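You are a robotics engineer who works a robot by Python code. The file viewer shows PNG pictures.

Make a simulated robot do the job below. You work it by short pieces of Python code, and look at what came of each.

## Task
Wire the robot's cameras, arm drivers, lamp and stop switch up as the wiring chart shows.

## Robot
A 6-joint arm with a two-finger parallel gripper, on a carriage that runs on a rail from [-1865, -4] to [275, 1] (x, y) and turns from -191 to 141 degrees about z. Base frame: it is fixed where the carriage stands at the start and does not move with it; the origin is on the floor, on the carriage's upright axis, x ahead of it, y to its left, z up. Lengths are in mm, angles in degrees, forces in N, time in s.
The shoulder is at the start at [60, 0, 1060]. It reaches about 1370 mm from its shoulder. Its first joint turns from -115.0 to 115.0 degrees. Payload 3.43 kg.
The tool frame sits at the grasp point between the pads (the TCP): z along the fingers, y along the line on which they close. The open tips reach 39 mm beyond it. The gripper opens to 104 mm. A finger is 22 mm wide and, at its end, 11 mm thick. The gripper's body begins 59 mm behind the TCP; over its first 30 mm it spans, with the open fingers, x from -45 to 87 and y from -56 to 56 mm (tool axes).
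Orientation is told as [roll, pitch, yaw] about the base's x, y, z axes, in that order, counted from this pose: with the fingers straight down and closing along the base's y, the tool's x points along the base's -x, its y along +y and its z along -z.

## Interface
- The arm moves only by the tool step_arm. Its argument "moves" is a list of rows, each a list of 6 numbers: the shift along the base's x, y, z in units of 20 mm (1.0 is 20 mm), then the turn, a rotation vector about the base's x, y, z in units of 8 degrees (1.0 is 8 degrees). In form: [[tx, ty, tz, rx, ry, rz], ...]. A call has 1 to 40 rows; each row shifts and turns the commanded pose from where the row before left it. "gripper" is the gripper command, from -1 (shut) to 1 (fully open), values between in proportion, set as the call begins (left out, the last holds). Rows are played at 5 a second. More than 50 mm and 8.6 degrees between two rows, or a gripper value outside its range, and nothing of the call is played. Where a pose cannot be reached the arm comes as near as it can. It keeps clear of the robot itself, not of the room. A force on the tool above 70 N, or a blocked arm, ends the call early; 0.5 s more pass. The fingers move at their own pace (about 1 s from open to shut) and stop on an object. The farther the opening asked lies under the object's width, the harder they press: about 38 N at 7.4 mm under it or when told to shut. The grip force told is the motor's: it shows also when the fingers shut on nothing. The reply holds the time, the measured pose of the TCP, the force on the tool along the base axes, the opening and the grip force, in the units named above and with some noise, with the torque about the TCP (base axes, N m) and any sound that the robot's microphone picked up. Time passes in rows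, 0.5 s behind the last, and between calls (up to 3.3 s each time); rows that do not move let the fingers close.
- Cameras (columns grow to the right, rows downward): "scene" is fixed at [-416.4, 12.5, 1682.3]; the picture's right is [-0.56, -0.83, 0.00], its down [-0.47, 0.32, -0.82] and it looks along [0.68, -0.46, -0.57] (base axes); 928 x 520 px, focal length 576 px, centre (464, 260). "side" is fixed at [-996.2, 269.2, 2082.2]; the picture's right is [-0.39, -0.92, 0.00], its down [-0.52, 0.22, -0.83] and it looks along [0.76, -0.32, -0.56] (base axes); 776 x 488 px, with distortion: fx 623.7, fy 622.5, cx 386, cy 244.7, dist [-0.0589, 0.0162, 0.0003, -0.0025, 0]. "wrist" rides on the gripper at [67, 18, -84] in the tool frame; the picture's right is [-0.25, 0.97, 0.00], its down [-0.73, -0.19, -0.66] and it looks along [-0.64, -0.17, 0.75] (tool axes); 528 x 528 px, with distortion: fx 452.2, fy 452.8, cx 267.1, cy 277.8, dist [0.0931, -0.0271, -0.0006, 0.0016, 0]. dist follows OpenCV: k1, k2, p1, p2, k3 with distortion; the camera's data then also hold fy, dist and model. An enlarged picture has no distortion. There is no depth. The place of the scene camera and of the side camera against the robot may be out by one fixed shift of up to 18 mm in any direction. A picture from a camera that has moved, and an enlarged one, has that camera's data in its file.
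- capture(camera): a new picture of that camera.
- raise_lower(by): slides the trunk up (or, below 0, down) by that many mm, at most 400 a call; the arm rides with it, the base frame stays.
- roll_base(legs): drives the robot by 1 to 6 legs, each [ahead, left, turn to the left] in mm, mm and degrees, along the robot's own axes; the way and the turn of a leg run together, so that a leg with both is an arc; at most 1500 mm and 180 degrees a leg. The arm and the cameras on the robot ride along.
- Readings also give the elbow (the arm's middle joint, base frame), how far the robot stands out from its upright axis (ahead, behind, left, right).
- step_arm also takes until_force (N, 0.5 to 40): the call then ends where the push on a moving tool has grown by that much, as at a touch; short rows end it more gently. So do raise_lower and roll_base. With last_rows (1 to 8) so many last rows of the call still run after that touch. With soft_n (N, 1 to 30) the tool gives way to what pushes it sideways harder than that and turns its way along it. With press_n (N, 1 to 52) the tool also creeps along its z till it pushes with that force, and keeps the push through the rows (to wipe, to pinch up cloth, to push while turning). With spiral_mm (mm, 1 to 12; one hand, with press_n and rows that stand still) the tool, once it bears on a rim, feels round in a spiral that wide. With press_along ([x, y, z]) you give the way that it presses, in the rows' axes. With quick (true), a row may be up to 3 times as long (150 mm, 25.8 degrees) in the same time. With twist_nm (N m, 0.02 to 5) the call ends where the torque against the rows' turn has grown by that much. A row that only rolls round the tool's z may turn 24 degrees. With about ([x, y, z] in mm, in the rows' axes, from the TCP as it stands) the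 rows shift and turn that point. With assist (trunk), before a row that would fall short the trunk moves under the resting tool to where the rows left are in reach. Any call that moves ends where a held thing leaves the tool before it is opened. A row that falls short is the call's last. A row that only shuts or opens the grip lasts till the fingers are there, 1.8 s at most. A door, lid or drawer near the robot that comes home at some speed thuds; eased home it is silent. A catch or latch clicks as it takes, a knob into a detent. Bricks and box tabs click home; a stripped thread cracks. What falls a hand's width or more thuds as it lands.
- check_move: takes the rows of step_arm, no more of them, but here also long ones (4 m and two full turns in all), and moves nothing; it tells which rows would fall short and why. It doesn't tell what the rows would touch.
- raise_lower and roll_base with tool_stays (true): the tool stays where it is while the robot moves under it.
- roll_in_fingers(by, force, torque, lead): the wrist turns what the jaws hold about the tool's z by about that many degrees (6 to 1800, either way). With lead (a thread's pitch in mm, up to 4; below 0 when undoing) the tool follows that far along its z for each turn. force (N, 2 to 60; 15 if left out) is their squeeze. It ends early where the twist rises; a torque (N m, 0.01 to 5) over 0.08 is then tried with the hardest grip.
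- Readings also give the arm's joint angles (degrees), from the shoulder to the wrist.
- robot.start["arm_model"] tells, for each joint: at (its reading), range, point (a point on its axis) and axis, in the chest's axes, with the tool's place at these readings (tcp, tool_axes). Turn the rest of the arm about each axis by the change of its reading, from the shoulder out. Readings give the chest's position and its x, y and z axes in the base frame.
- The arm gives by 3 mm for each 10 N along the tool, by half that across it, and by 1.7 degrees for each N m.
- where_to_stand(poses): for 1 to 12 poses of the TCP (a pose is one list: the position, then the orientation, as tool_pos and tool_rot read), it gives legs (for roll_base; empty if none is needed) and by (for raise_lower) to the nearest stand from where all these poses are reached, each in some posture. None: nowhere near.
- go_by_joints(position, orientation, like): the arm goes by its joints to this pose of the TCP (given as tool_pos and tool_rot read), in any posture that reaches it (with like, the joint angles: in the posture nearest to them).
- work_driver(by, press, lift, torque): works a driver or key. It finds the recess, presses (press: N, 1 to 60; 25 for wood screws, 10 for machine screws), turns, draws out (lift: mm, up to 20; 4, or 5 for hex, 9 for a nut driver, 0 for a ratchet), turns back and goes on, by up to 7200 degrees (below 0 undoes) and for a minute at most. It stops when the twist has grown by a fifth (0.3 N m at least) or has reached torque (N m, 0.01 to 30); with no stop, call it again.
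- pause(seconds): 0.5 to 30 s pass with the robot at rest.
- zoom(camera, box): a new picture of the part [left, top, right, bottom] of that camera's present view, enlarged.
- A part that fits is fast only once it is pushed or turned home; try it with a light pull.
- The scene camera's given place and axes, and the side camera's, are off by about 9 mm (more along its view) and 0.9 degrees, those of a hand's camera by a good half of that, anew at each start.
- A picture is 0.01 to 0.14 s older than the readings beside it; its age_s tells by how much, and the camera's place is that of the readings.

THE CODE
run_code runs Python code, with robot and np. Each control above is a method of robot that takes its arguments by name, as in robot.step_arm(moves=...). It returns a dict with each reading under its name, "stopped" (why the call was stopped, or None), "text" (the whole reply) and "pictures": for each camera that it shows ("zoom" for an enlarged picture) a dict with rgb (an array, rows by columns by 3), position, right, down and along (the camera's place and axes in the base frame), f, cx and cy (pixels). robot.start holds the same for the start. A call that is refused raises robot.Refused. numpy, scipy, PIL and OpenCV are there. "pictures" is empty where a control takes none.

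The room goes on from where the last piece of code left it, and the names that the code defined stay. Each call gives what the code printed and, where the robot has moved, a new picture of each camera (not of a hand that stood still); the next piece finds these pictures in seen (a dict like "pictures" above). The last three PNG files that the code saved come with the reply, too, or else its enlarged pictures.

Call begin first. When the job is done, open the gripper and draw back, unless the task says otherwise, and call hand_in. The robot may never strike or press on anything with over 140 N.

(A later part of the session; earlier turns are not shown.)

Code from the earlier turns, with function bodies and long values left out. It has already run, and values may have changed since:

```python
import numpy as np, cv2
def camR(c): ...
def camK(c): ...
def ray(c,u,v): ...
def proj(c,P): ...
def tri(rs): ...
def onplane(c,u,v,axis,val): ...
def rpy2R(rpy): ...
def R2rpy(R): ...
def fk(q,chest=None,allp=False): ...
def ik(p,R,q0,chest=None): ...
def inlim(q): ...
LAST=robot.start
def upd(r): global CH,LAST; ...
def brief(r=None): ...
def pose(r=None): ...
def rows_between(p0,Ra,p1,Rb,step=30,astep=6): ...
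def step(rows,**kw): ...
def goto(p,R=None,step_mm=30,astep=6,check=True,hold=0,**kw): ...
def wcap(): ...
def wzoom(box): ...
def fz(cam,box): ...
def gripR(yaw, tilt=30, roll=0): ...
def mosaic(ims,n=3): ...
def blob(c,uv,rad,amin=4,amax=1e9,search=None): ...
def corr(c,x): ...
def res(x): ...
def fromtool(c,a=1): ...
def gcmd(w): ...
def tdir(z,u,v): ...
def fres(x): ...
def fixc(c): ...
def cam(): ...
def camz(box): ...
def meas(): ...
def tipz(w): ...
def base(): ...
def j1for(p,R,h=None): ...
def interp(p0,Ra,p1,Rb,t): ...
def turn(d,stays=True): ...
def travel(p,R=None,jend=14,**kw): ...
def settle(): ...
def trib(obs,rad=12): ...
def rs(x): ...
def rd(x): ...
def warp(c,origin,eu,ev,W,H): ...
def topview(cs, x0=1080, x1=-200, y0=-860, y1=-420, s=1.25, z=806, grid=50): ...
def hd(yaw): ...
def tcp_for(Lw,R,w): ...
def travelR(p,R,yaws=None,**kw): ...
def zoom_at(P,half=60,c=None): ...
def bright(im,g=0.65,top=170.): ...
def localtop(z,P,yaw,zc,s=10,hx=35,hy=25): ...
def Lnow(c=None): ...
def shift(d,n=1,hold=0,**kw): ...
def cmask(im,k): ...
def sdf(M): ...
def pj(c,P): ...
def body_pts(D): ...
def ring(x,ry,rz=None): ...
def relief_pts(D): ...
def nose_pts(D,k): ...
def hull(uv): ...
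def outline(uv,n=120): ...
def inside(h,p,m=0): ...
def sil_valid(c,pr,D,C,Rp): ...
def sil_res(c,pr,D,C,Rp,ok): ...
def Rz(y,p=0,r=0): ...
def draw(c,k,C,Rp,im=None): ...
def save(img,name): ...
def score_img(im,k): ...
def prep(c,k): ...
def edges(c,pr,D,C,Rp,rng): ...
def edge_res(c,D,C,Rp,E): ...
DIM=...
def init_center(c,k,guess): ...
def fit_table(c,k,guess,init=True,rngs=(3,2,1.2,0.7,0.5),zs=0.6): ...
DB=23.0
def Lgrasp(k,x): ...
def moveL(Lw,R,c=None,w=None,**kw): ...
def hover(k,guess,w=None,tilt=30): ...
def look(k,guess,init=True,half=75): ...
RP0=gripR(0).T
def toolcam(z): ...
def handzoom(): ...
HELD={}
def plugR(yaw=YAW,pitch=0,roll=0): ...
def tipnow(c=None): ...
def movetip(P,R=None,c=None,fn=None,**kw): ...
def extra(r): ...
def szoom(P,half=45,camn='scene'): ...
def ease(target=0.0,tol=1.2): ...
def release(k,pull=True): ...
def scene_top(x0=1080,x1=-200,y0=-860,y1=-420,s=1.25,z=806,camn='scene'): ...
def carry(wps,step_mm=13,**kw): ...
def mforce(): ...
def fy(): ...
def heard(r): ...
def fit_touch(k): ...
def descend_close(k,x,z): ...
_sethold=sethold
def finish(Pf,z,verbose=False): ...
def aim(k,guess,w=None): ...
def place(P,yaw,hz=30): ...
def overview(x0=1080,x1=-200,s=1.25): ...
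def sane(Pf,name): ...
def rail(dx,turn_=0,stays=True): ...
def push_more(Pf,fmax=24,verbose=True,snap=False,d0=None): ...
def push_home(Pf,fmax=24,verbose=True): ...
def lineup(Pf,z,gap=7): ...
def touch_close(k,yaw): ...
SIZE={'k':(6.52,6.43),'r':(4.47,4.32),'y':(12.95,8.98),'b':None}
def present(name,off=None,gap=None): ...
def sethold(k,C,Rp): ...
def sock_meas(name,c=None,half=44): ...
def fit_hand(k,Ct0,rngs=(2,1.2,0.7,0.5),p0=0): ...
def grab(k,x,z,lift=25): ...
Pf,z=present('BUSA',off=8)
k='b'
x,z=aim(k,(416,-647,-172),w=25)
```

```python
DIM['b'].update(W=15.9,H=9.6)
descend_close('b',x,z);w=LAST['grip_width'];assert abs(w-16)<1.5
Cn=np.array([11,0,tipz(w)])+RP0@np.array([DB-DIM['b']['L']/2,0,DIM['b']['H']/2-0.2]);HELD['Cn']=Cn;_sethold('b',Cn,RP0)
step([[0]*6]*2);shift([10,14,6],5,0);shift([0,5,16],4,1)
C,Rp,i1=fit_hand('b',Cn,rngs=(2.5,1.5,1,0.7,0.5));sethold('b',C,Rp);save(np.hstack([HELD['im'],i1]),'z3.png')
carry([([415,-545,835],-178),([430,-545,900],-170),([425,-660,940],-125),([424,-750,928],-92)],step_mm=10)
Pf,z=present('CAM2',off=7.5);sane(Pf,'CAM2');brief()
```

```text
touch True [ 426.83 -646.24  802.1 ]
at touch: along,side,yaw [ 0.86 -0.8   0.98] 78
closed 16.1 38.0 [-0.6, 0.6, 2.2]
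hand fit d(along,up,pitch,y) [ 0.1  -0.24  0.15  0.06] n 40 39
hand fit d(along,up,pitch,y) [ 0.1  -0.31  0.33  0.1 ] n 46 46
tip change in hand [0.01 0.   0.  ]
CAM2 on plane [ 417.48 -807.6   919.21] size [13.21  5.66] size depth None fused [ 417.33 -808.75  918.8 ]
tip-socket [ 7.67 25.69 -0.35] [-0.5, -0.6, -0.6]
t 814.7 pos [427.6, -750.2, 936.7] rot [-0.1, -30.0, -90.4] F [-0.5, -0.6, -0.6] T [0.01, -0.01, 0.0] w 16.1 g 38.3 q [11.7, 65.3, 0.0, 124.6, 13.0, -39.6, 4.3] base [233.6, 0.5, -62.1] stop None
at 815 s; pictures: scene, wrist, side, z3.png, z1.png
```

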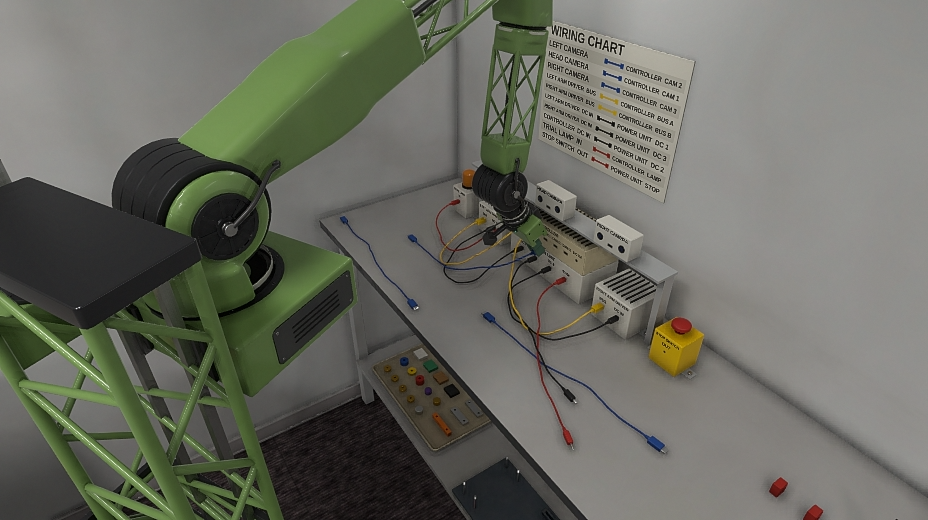

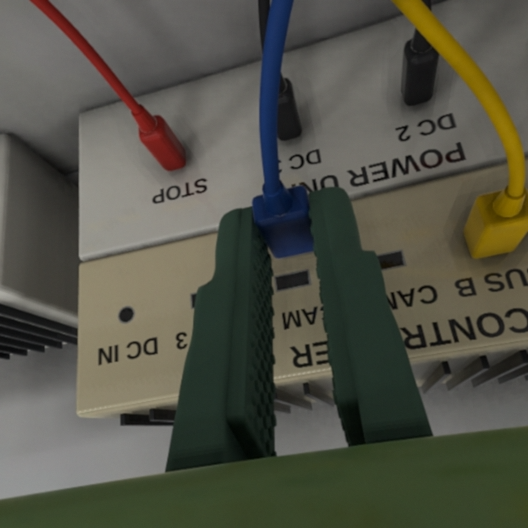

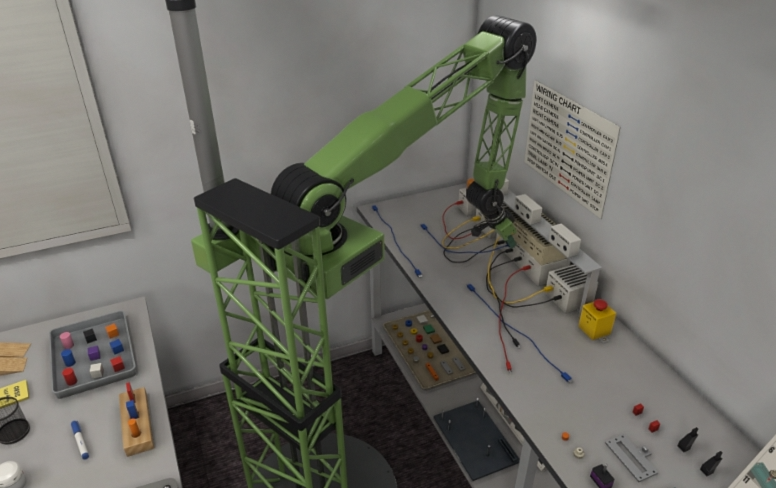

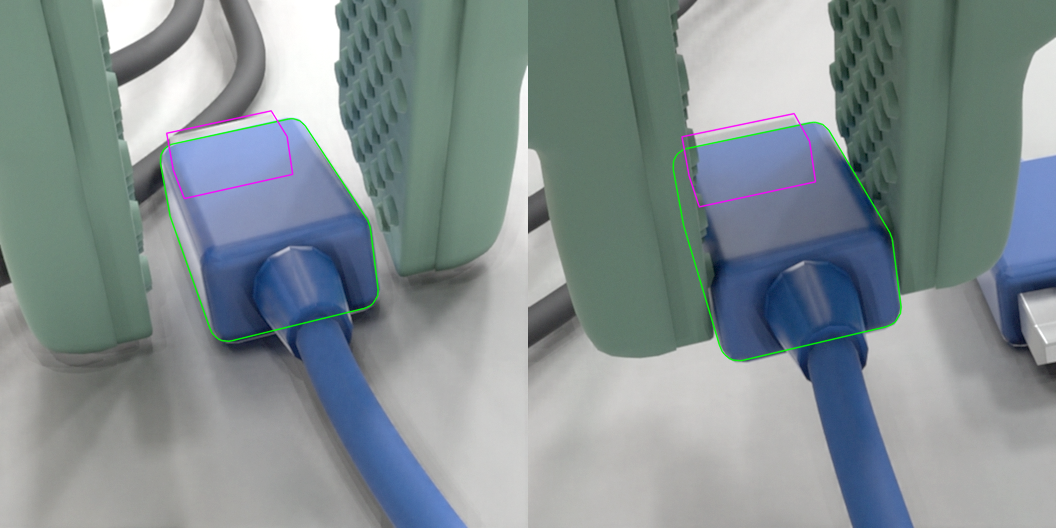

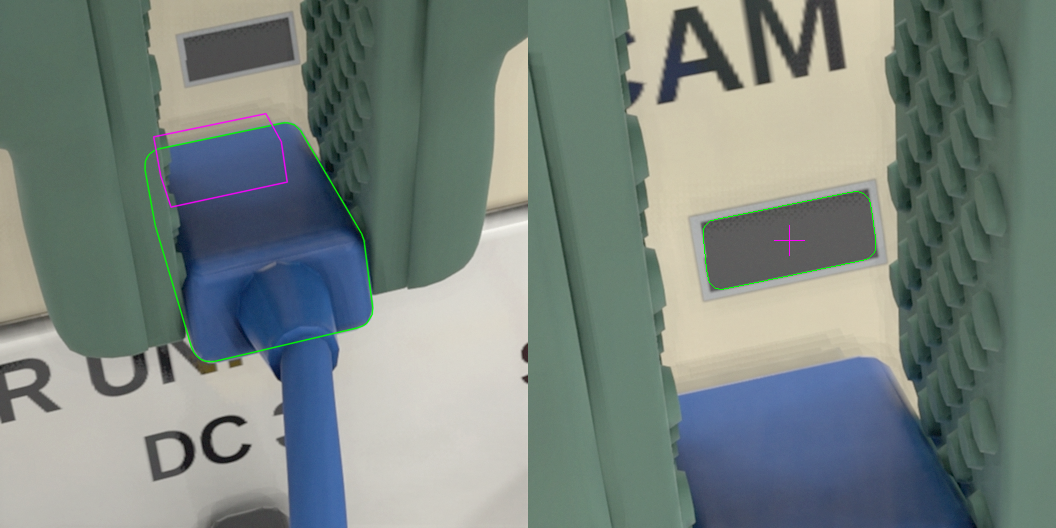

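```python
Pf=np.array([417.5,-807.5,919.2]);SIZE['b']=(13.2,5.65)
if finish(Pf,z,True):
    travel([700,-600,1090],gripR(-80),gripper=gcmd(24),jend=18);save(scene_top(1000,-100,s=1.45),'z1.png')
```

```text
lined up [ 0.62  6.29 -1.68] [0.0, 0.5, 0.5] None
first touch at depth 1.2 []
  0 d 1.1 x 1.0 z -2.5 [0.5 0.9 0.1] 
  1 d 1.8 x -0.9 z -1.0 [-0.3  2.7  0.1] 
  2 d 2.3 x -0.7 z -1.0 [ 0.   2.5 -0.6] 
  3 d 1.8 x 0.3 z -0.1 [ 1.   4.5 -0.1] 
  4 d 2.1 x 0.4 z -0.1 [ 1.   6.  -0.4] 
  5 d 5.3 x 0.7 z -0.5 [ 2.7  6.8 -0. ] 
  6 d 5.5 x 0.2 z -1.1 [ 0.6  9.  -0.6] 
  7 d 5.7 x 0.2 z -1.1 [-0.3 10.7 -0.6] 
  8 d 5.6 x 0.3 z -1.8 [ 1.2 11.8 -0.5] 
  9 d 8.2 x -0.0 z -2.2 [ 1.   9.7 -0.8] 
  10 d 7.7 x -0.2 z -0.8 [ 0.2  9.2 -0.5] ['heard: snap']
  11 d 10.3 x 0.8 z -0.1 [ 0.6  9.3 -0.2] 
  12 d 10.5 x 0.7 z -0.1 [ 0.3 10.3 -0.6] 
  13 d 10.7 x 0.2 z -1.0 [ 1.3 12.5 -0.7] 
  14 d 10.5 x 0.1 z -0.7 [ 1.2 15.8  0. ] 
  15 d 11.0 x 0.1 z -1.8 [-1.1 17.7 -0.4] 
RESULT home depth 11.0 [  0.06 -10.96  -1.76] [-1.14 17.68 -0.35]
pull test -3.8 N, moved 0.4 ['mean force: [0.06, -3.8, -0.06]']
open 21.4 [0.6, 0.3, 0.6]
back [-0.7, -0.2, 0.4] []
at 842 s; pictures: scene, wrist, side, z2.png, z1.png
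```

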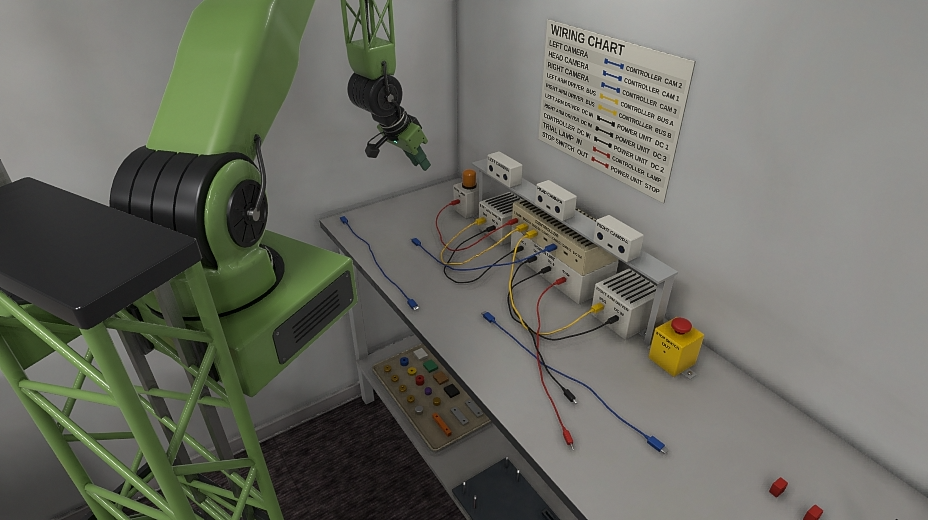

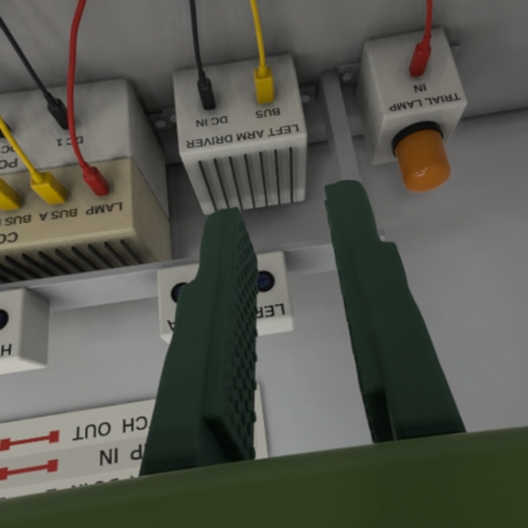

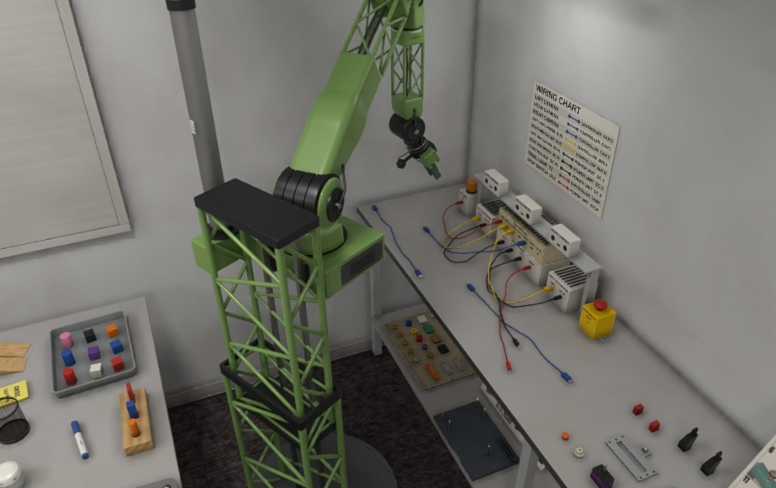

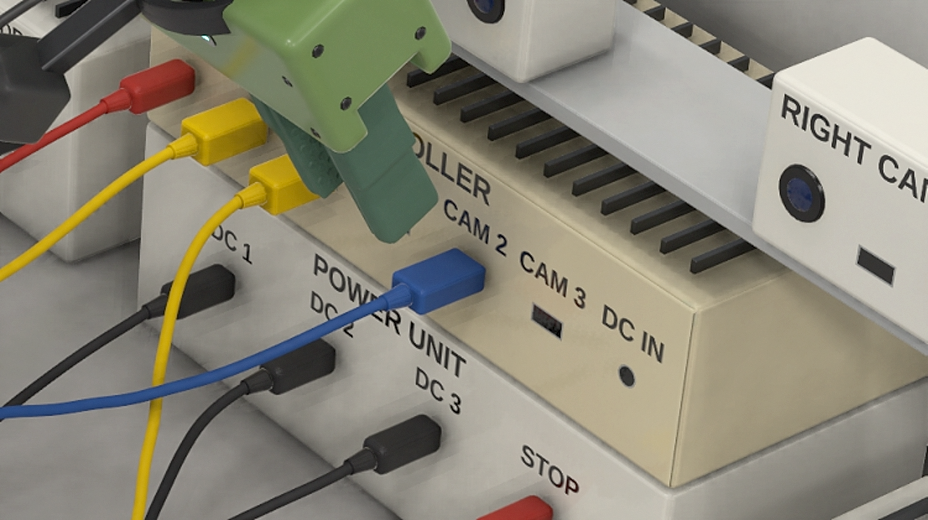

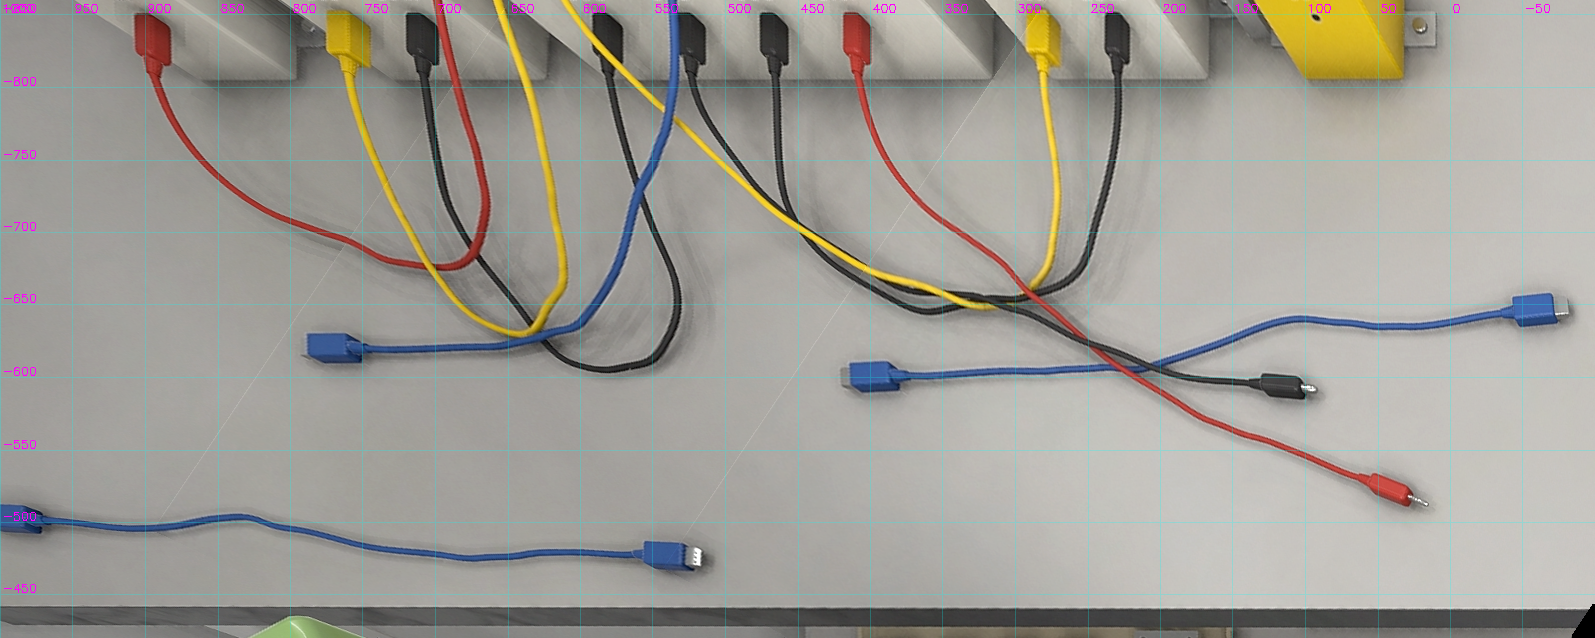

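```python
DIM['b'].update(W=16,N=10)
travel([740,-610,960],gripR(-1),astep=5)
k='b';x,z=aim(k,(771,-620,-1));brief()
i1=grab('b',x,z,lift=35);save(np.hstack([HELD['im'],i1]),'z3.png')
carry([([775,-630,900],-15),([715,-690,980],-60),([664,-755,1010],-90)],step_mm=10)
Pf,z=present('LCAM',off=7.5);sane(Pf,'LCAM');brief()
```

```text
fit [ 773.81 -621.66  807.29   -1.71] 63
fit [ 772.53 -622.4   807.29   -1.84] 69
t 847.6 pos [762.0, -618.1, 844.9] rot [0.0, -29.9, -1.6] F [-0.3, -0.5, 0.1] T [0.0, -0.01, 0.01] w 28.2 g 0.1 q [-7.4, 73.2, 0.0, 110.7, -48.3, -32.4, -5.8] base [233.6, 0.5, -62.1] stop None
touch True [ 764.96 -620.5   802.06]
at touch: along,side,yaw [1.64 0.47 1.49] 85
  again [0.21 0.09 1.49] 86
closed 15.9 37.8 [1.1, 0.0, 2.2]
hand fit d(along,up,pitch,y) [-0.01 -0.45  0.09  0.05] n 40 36
hand fit d(along,up,pitch,y) [ 0.01 -0.47  0.15  0.06] n 42 35
tip change in hand [0.02 0.   0.  ]
  size off [1.07 1.02]
LCAM on plane [ 655.08 -807.6  1007.46] size [14.09  5.76] size depth None fused [ 655.09 -807.57 1007.47]
tip-socket [ 9.34 24.58 -0.92] [-0.6, 0.0, 0.2]
t 864.9 pos [665.8, -746.6, 1027.3] rot [-0.1, -30.1, -90.2] F [-0.6, 0.0, 0.2] T [-0.01, 0.01, 0.0] w 15.9 g 38.5 q [-7.0, 58.1, 0.0, 114.7, 43.8, -24.5, -9.9] base [233.6, 0.5, -62.1] stop None
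at 865 s; pictures: scene, wrist, side, z3.png, z1.png
```

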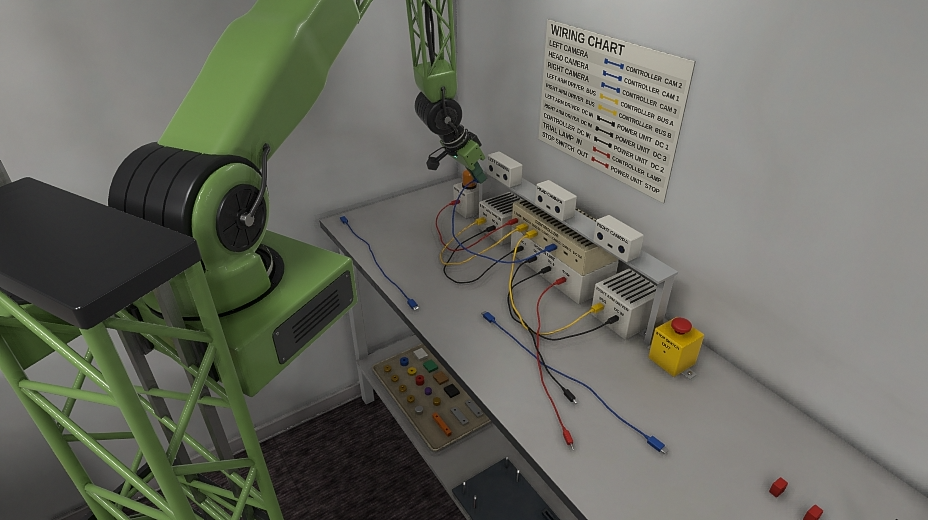

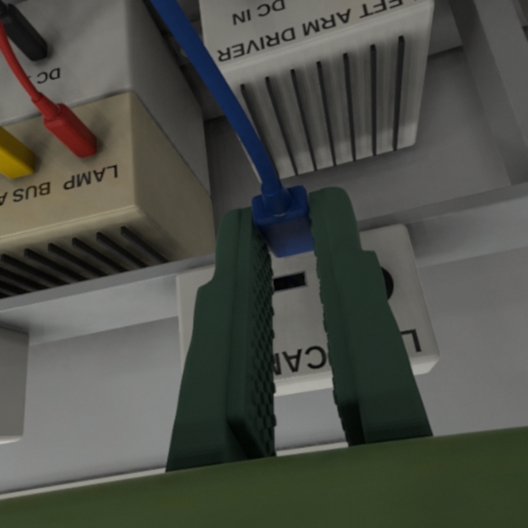

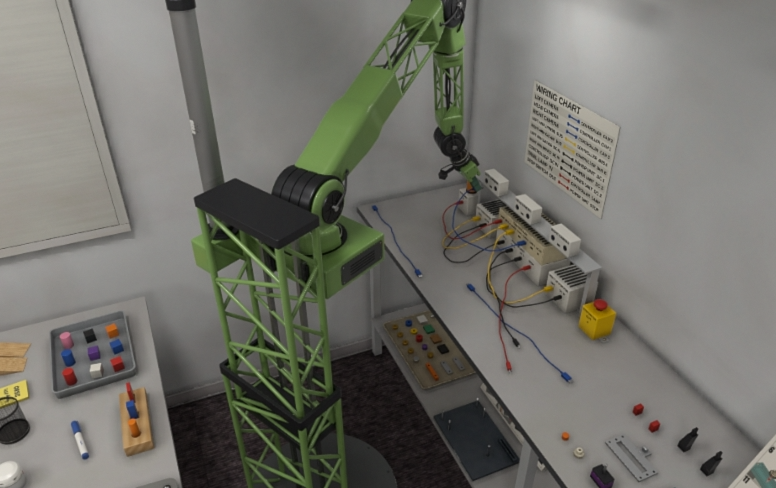

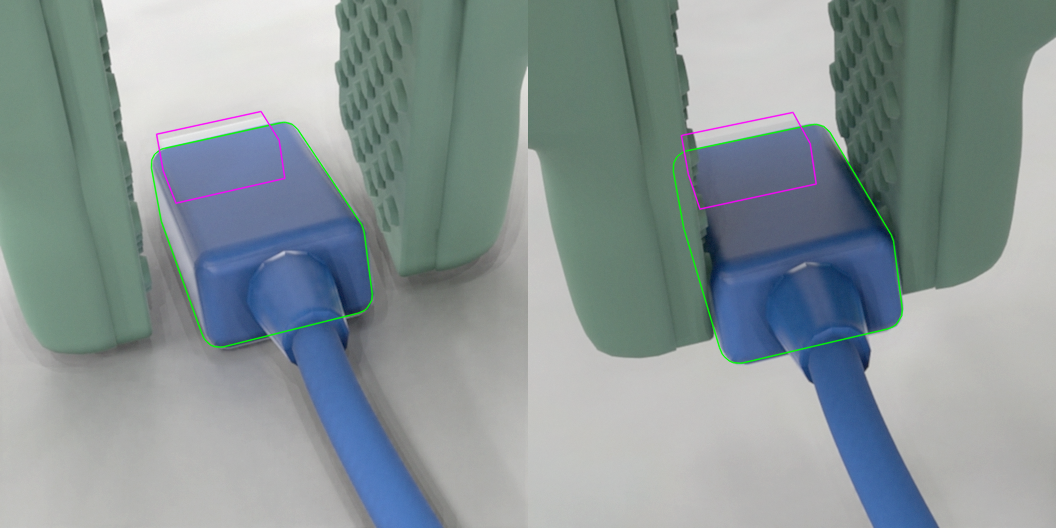

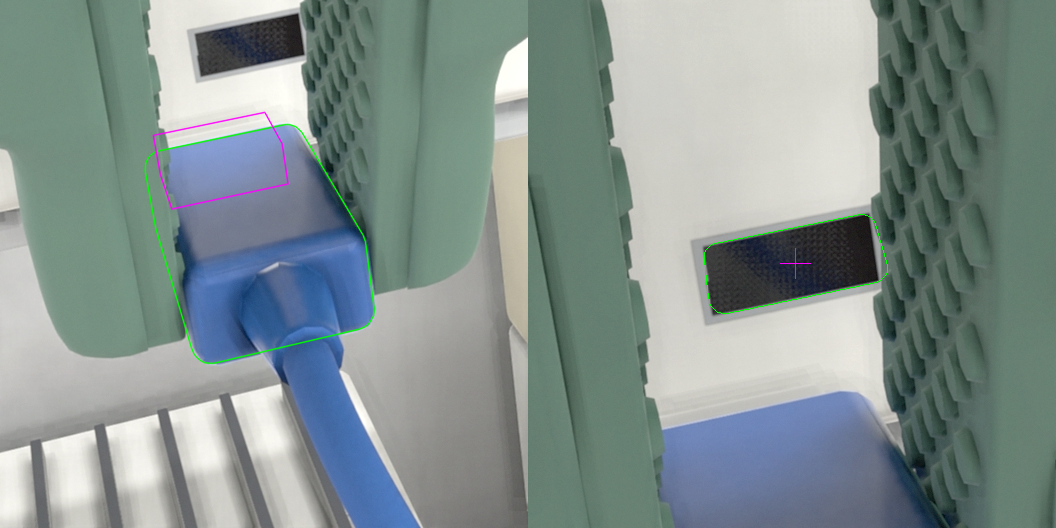

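```python
shift([-2.3,0,0],1,2);Pf,z,i3=sock_meas('LCAM',half=50);save(i3,'z3.png');sane(Pf,'LCAM')
if finish(Pf,z):
    travel([690,-600,1080],gripR(-85),gripper=gcmd(24),jend=18);save(bright(szoom([480,-720,880],75)['rgb'],0.8,200),'z1.png')
```

```text
LCAM on plane [ 656.03 -807.6  1007.83] size [13.38  5.79] size depth -3.5 fused [ 656.27 -805.62 1008.53]
lined up [-2.71  7.75  2.45] [0.4, -0.3, 0.0] None
first touch at depth 5.8 []
RESULT home depth 13.6 [ -0.61 -13.57   0.25] [-0.28 19.73 -1.23]
pull test -2.9 N, moved 0.4 ['mean force: [1.37, -2.86, -0.42]']
open 21.7 [0.7, -0.4, 0.6]
back [0.0, 0.2, -0.5] []
at 894 s; pictures: scene, wrist, side, z3.png, z2.png, z1.png
```

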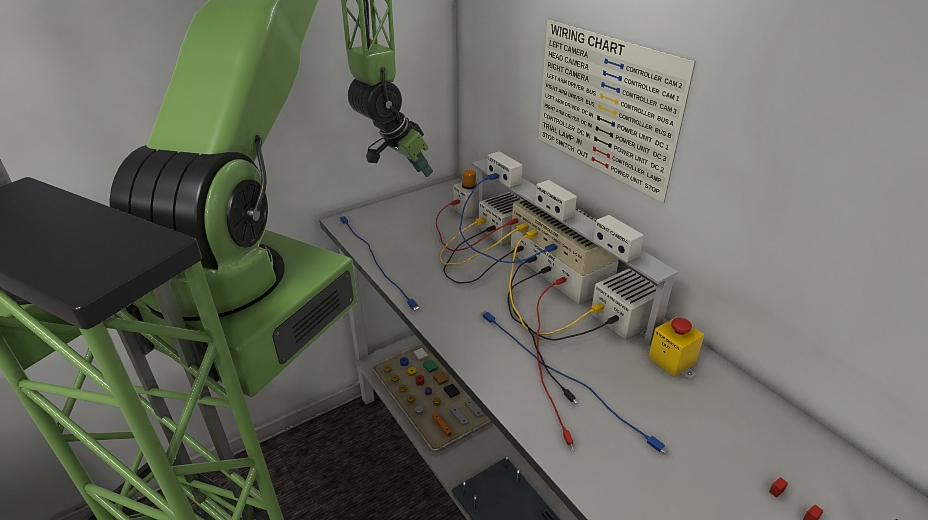

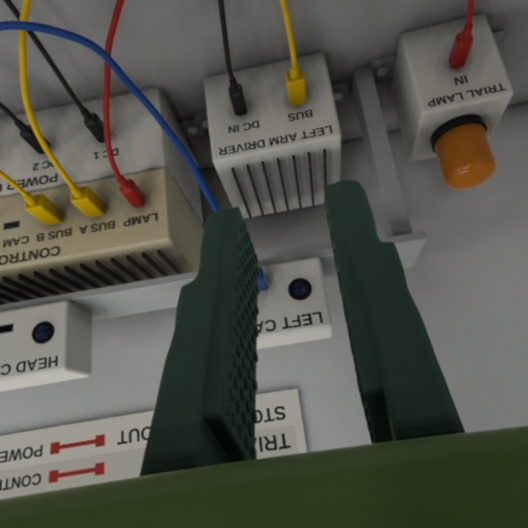

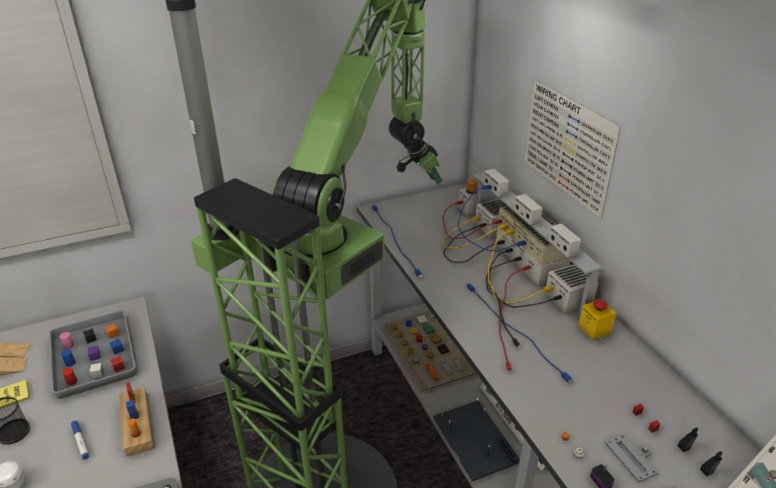

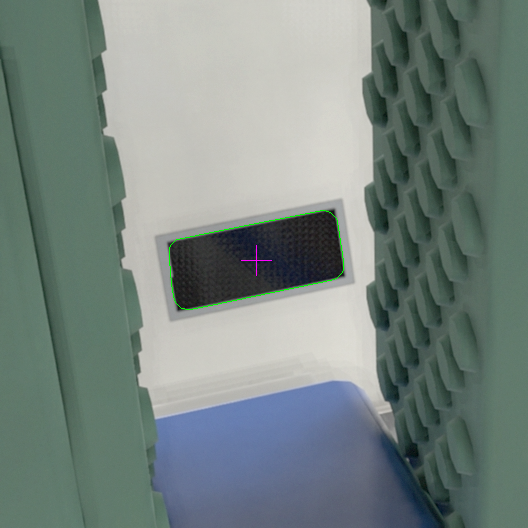

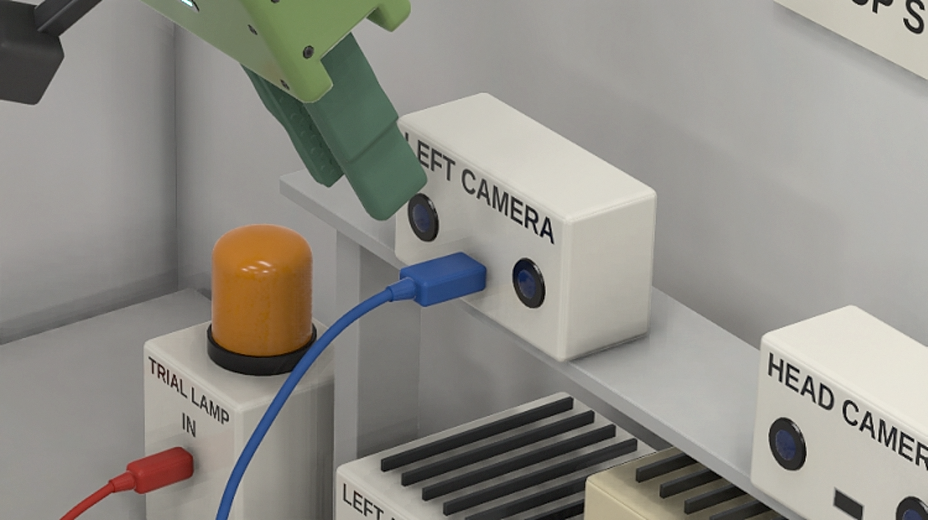

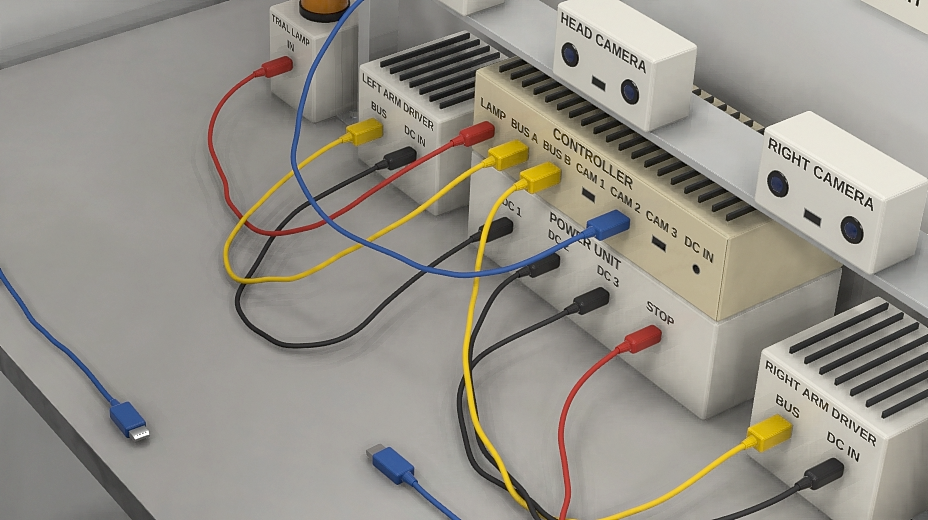

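```python
SIZE['b']=(13.28,5.7)
travel([450,-560,1050],gripR(-130));travel([170,-595,930],gripR(177))
k='k';x,z=aim(k,(113,-593,177));brief()
```

```text
fit [ 115.84 -593.5   808.47  175.  ] 69
fit [ 117.25 -594.67  808.5   172.07] 57
t 905.3 pos [129.4, -594.8, 845.7] rot [0.0, -30.0, 175.4] F [0.1, -0.2, -0.6] T [0.01, -0.02, -0.01] w 23.5 g 0.1 q [1.2, 74.7, 0.0, 127.8, 59.7, -35.2, 41.3] base [235.3, -4.4, -88.5] stop None
at 905 s; pictures: scene, wrist, side, z1.png
```

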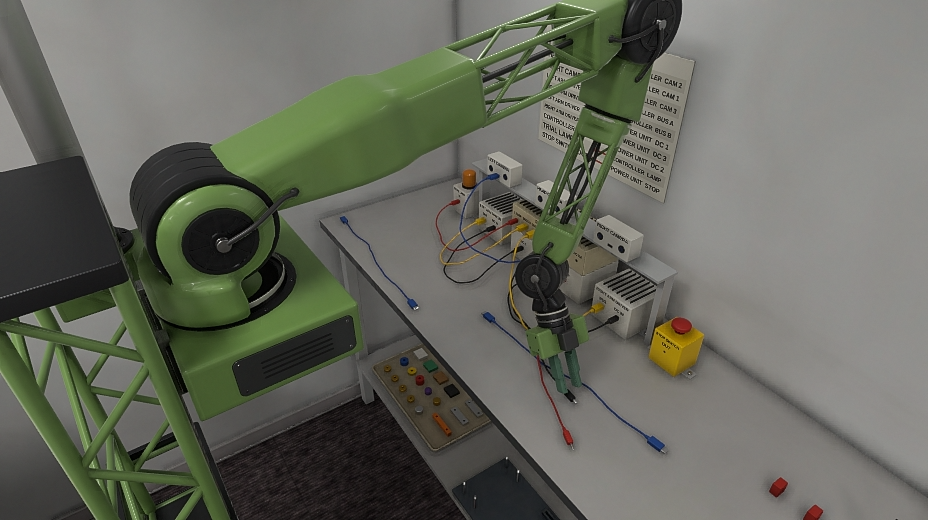

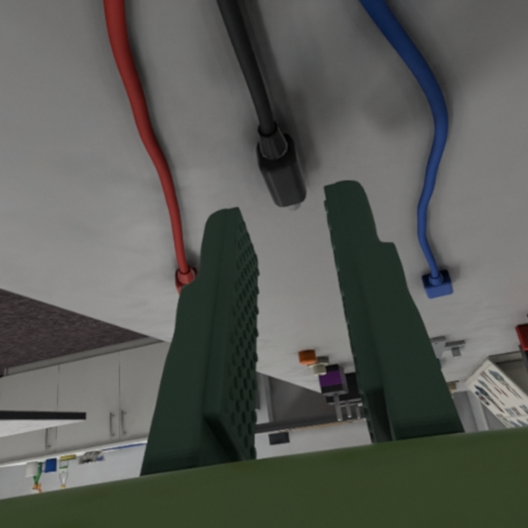

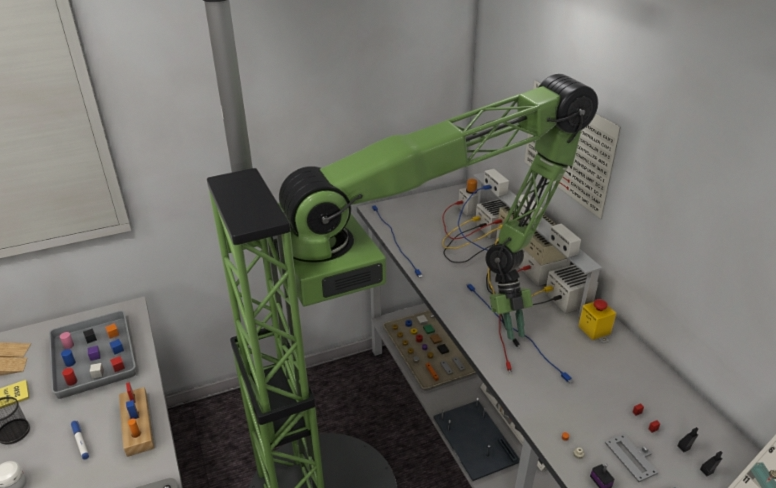

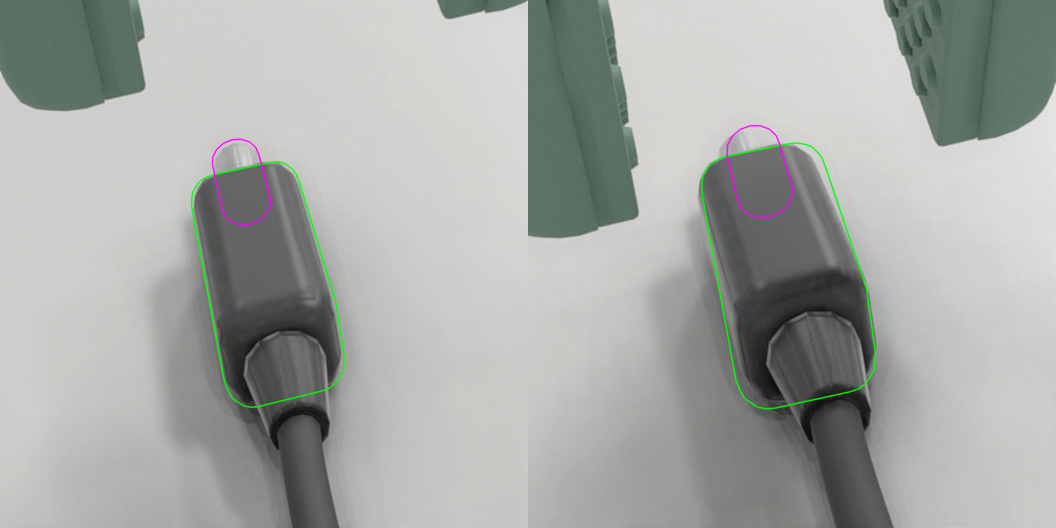

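```python
x[3]=175
i1=grab('k',x,z,lift=35);save(np.hstack([HELD['im'],i1]),'z3.png')
carry([([135,-620,890],-165),([250,-690,930],-122),([345,-755,928],-92)],step_mm=10)
Pf,z=present('CDC');sane(Pf,'CDC');brief()
save(bright(szoom([380,-690,850],60)['rgb'],0.8,200),'z2.png')
```

```text
touch True [ 125.6  -596.14  801.68]
at touch: along,side,yaw [-0.32 -1.01 -0.18] 82
closed 11.7 38.1 [-0.6, 0.2, 1.6]
hand fit d(along,up,pitch,y) [-0.03 -0.15 -2.28  0.03] n 22 20
hand fit d(along,up,pitch,y) [-0.05 -0.16 -2.47  0.03] n 22 21
tip change in hand [-0.03  0.   -0.08]
CDC on plane [ 344.66 -807.6   917.36] size [6.54 6.42] size depth -0.1 fused [ 344.67 -807.54  917.39]
tip-socket [ 7.4  21.38 -0.05] [0.1, -1.0, -0.1]
t 921.4 pos [352.7, -752.9, 935.4] rot [0.3, -30.1, -90.6] F [0.1, -1.0, -0.1] T [-0.01, -0.02, 0.02] w 11.7 g 38.4 q [-10.2, 65.6, 0.0, 126.5, 8.7, -42.0, 4.1] base [235.3, -4.4, -88.5] stop None
at 921 s; pictures: scene, wrist, side, z3.png, z1.png, z2.png
```

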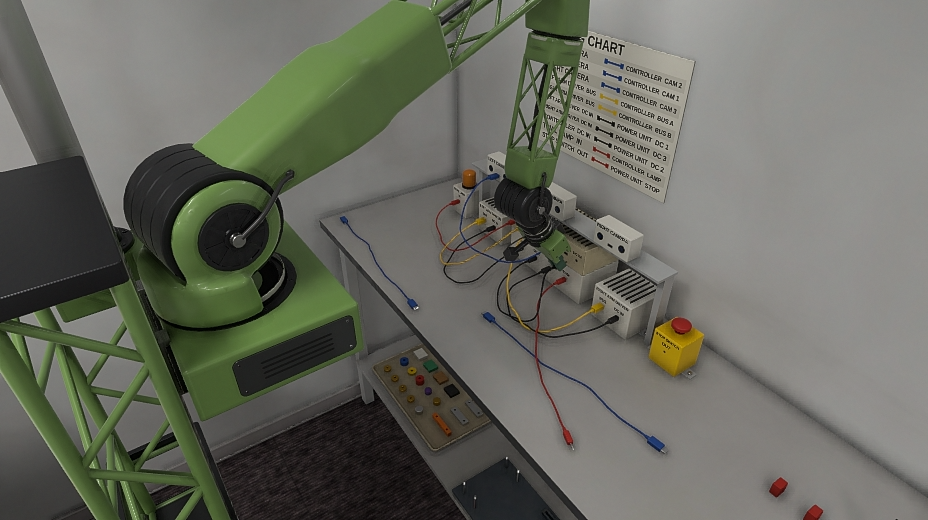

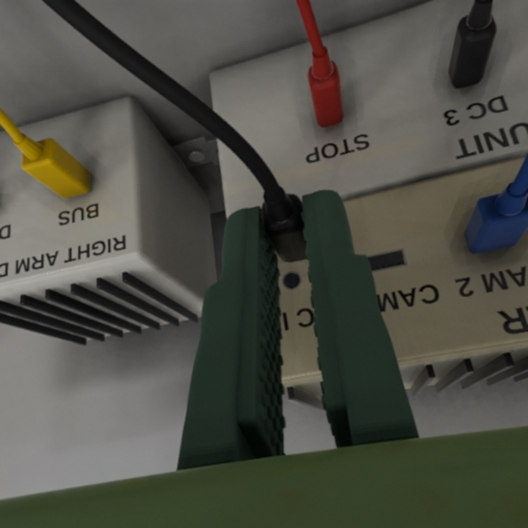

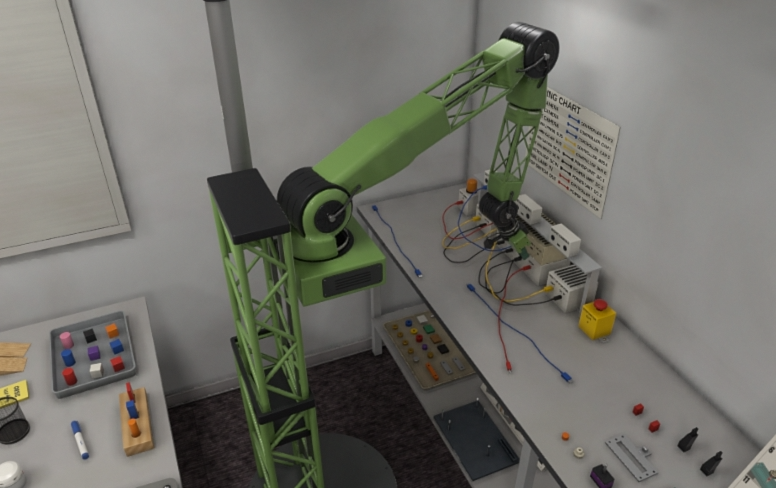

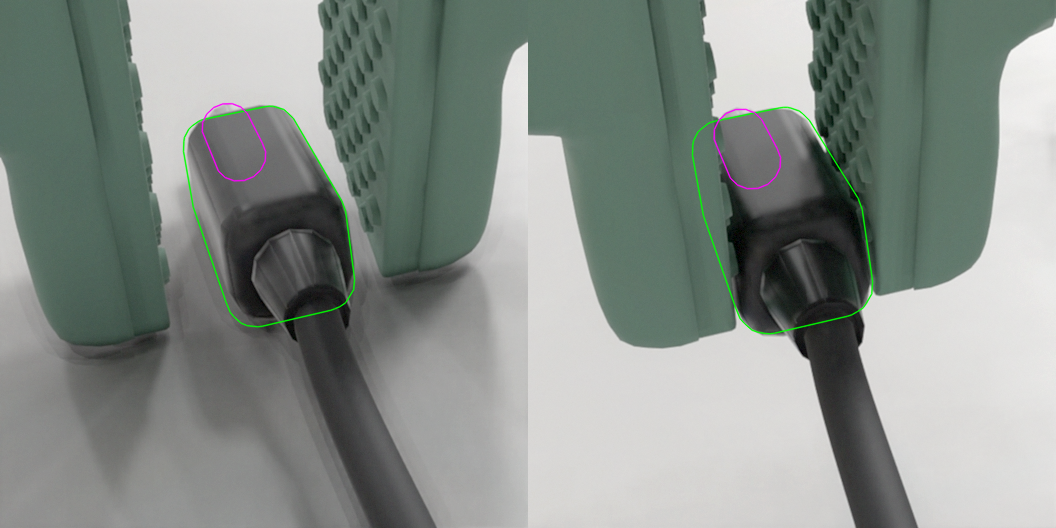

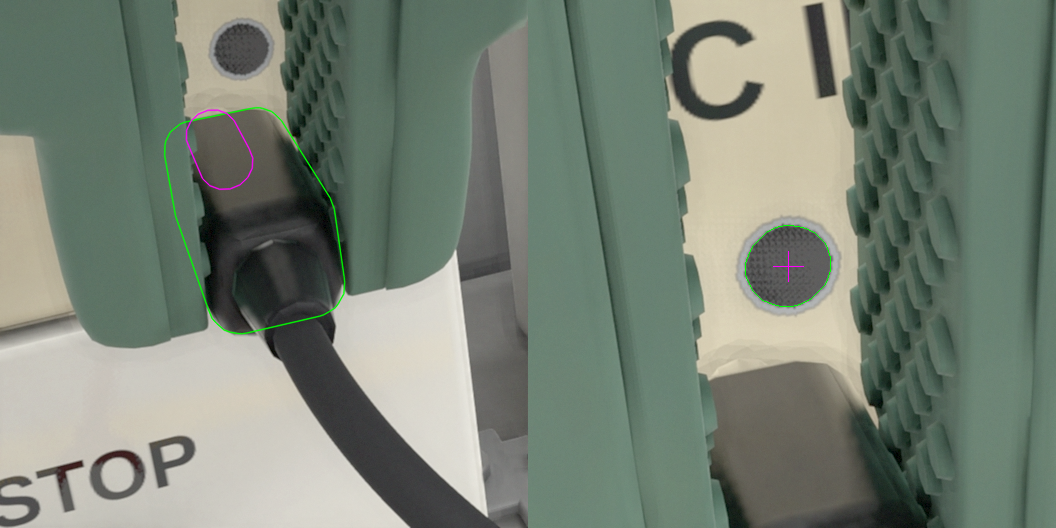

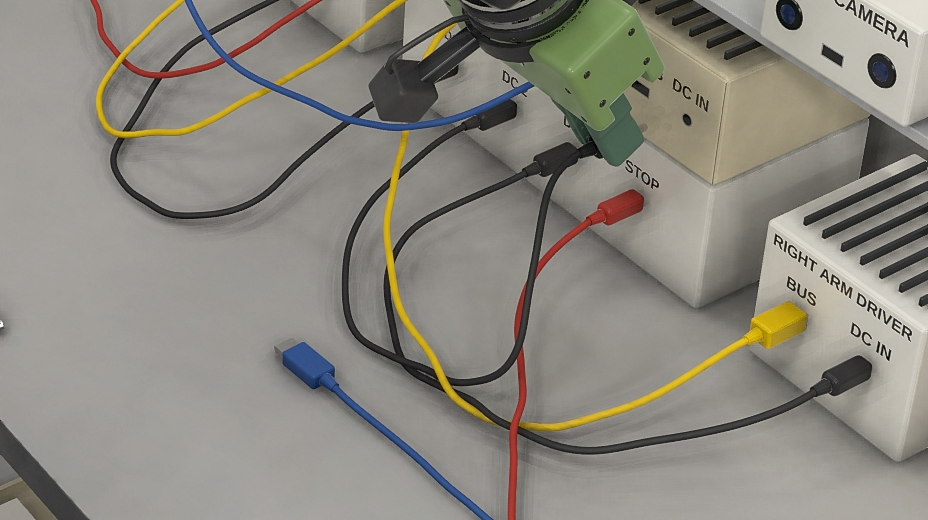

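```python
if finish(Pf,z):
    travel([250,-620,980],gripR(-130),gripper=gcmd(24));travel([100,-545,920],gripR(157))
    k='r';x,z=aim(k,(40,-521,157));brief()
```

```text
lined up [1.35 5.95 1.16] [-0.2, -0.2, -0.2] None
first touch at depth 2.0 []
RESULT home depth 10.0 [ -0.45 -10.    -0.4 ] [-0.68 18.48 -0.76]
pull test -2.4 N, moved 0.4 ['mean force: [-1.93, -2.34, -0.16]']
open 17.6 [0.3, -0.2, 0.5]
back [-0.3, -0.7, 0.4] []
fit [  42.43 -524.86  808.5   155.03] 57
fit [  44.19 -524.26  808.49  155.62] 62
t 955.6 pos [53.4, -527.6, 846.9] rot [-0.1, -30.1, 155.2] F [0.3, -0.6, -0.1] T [-0.01, 0.0, 0.0] w 23.5 g 0.1 q [10.5, 75.4, 0.0, 130.4, 62.9, -32.9, 49.8] base [235.3, -4.4, -88.5] stop None
at 956 s; pictures: scene, wrist, side, z2.png, z1.png
```

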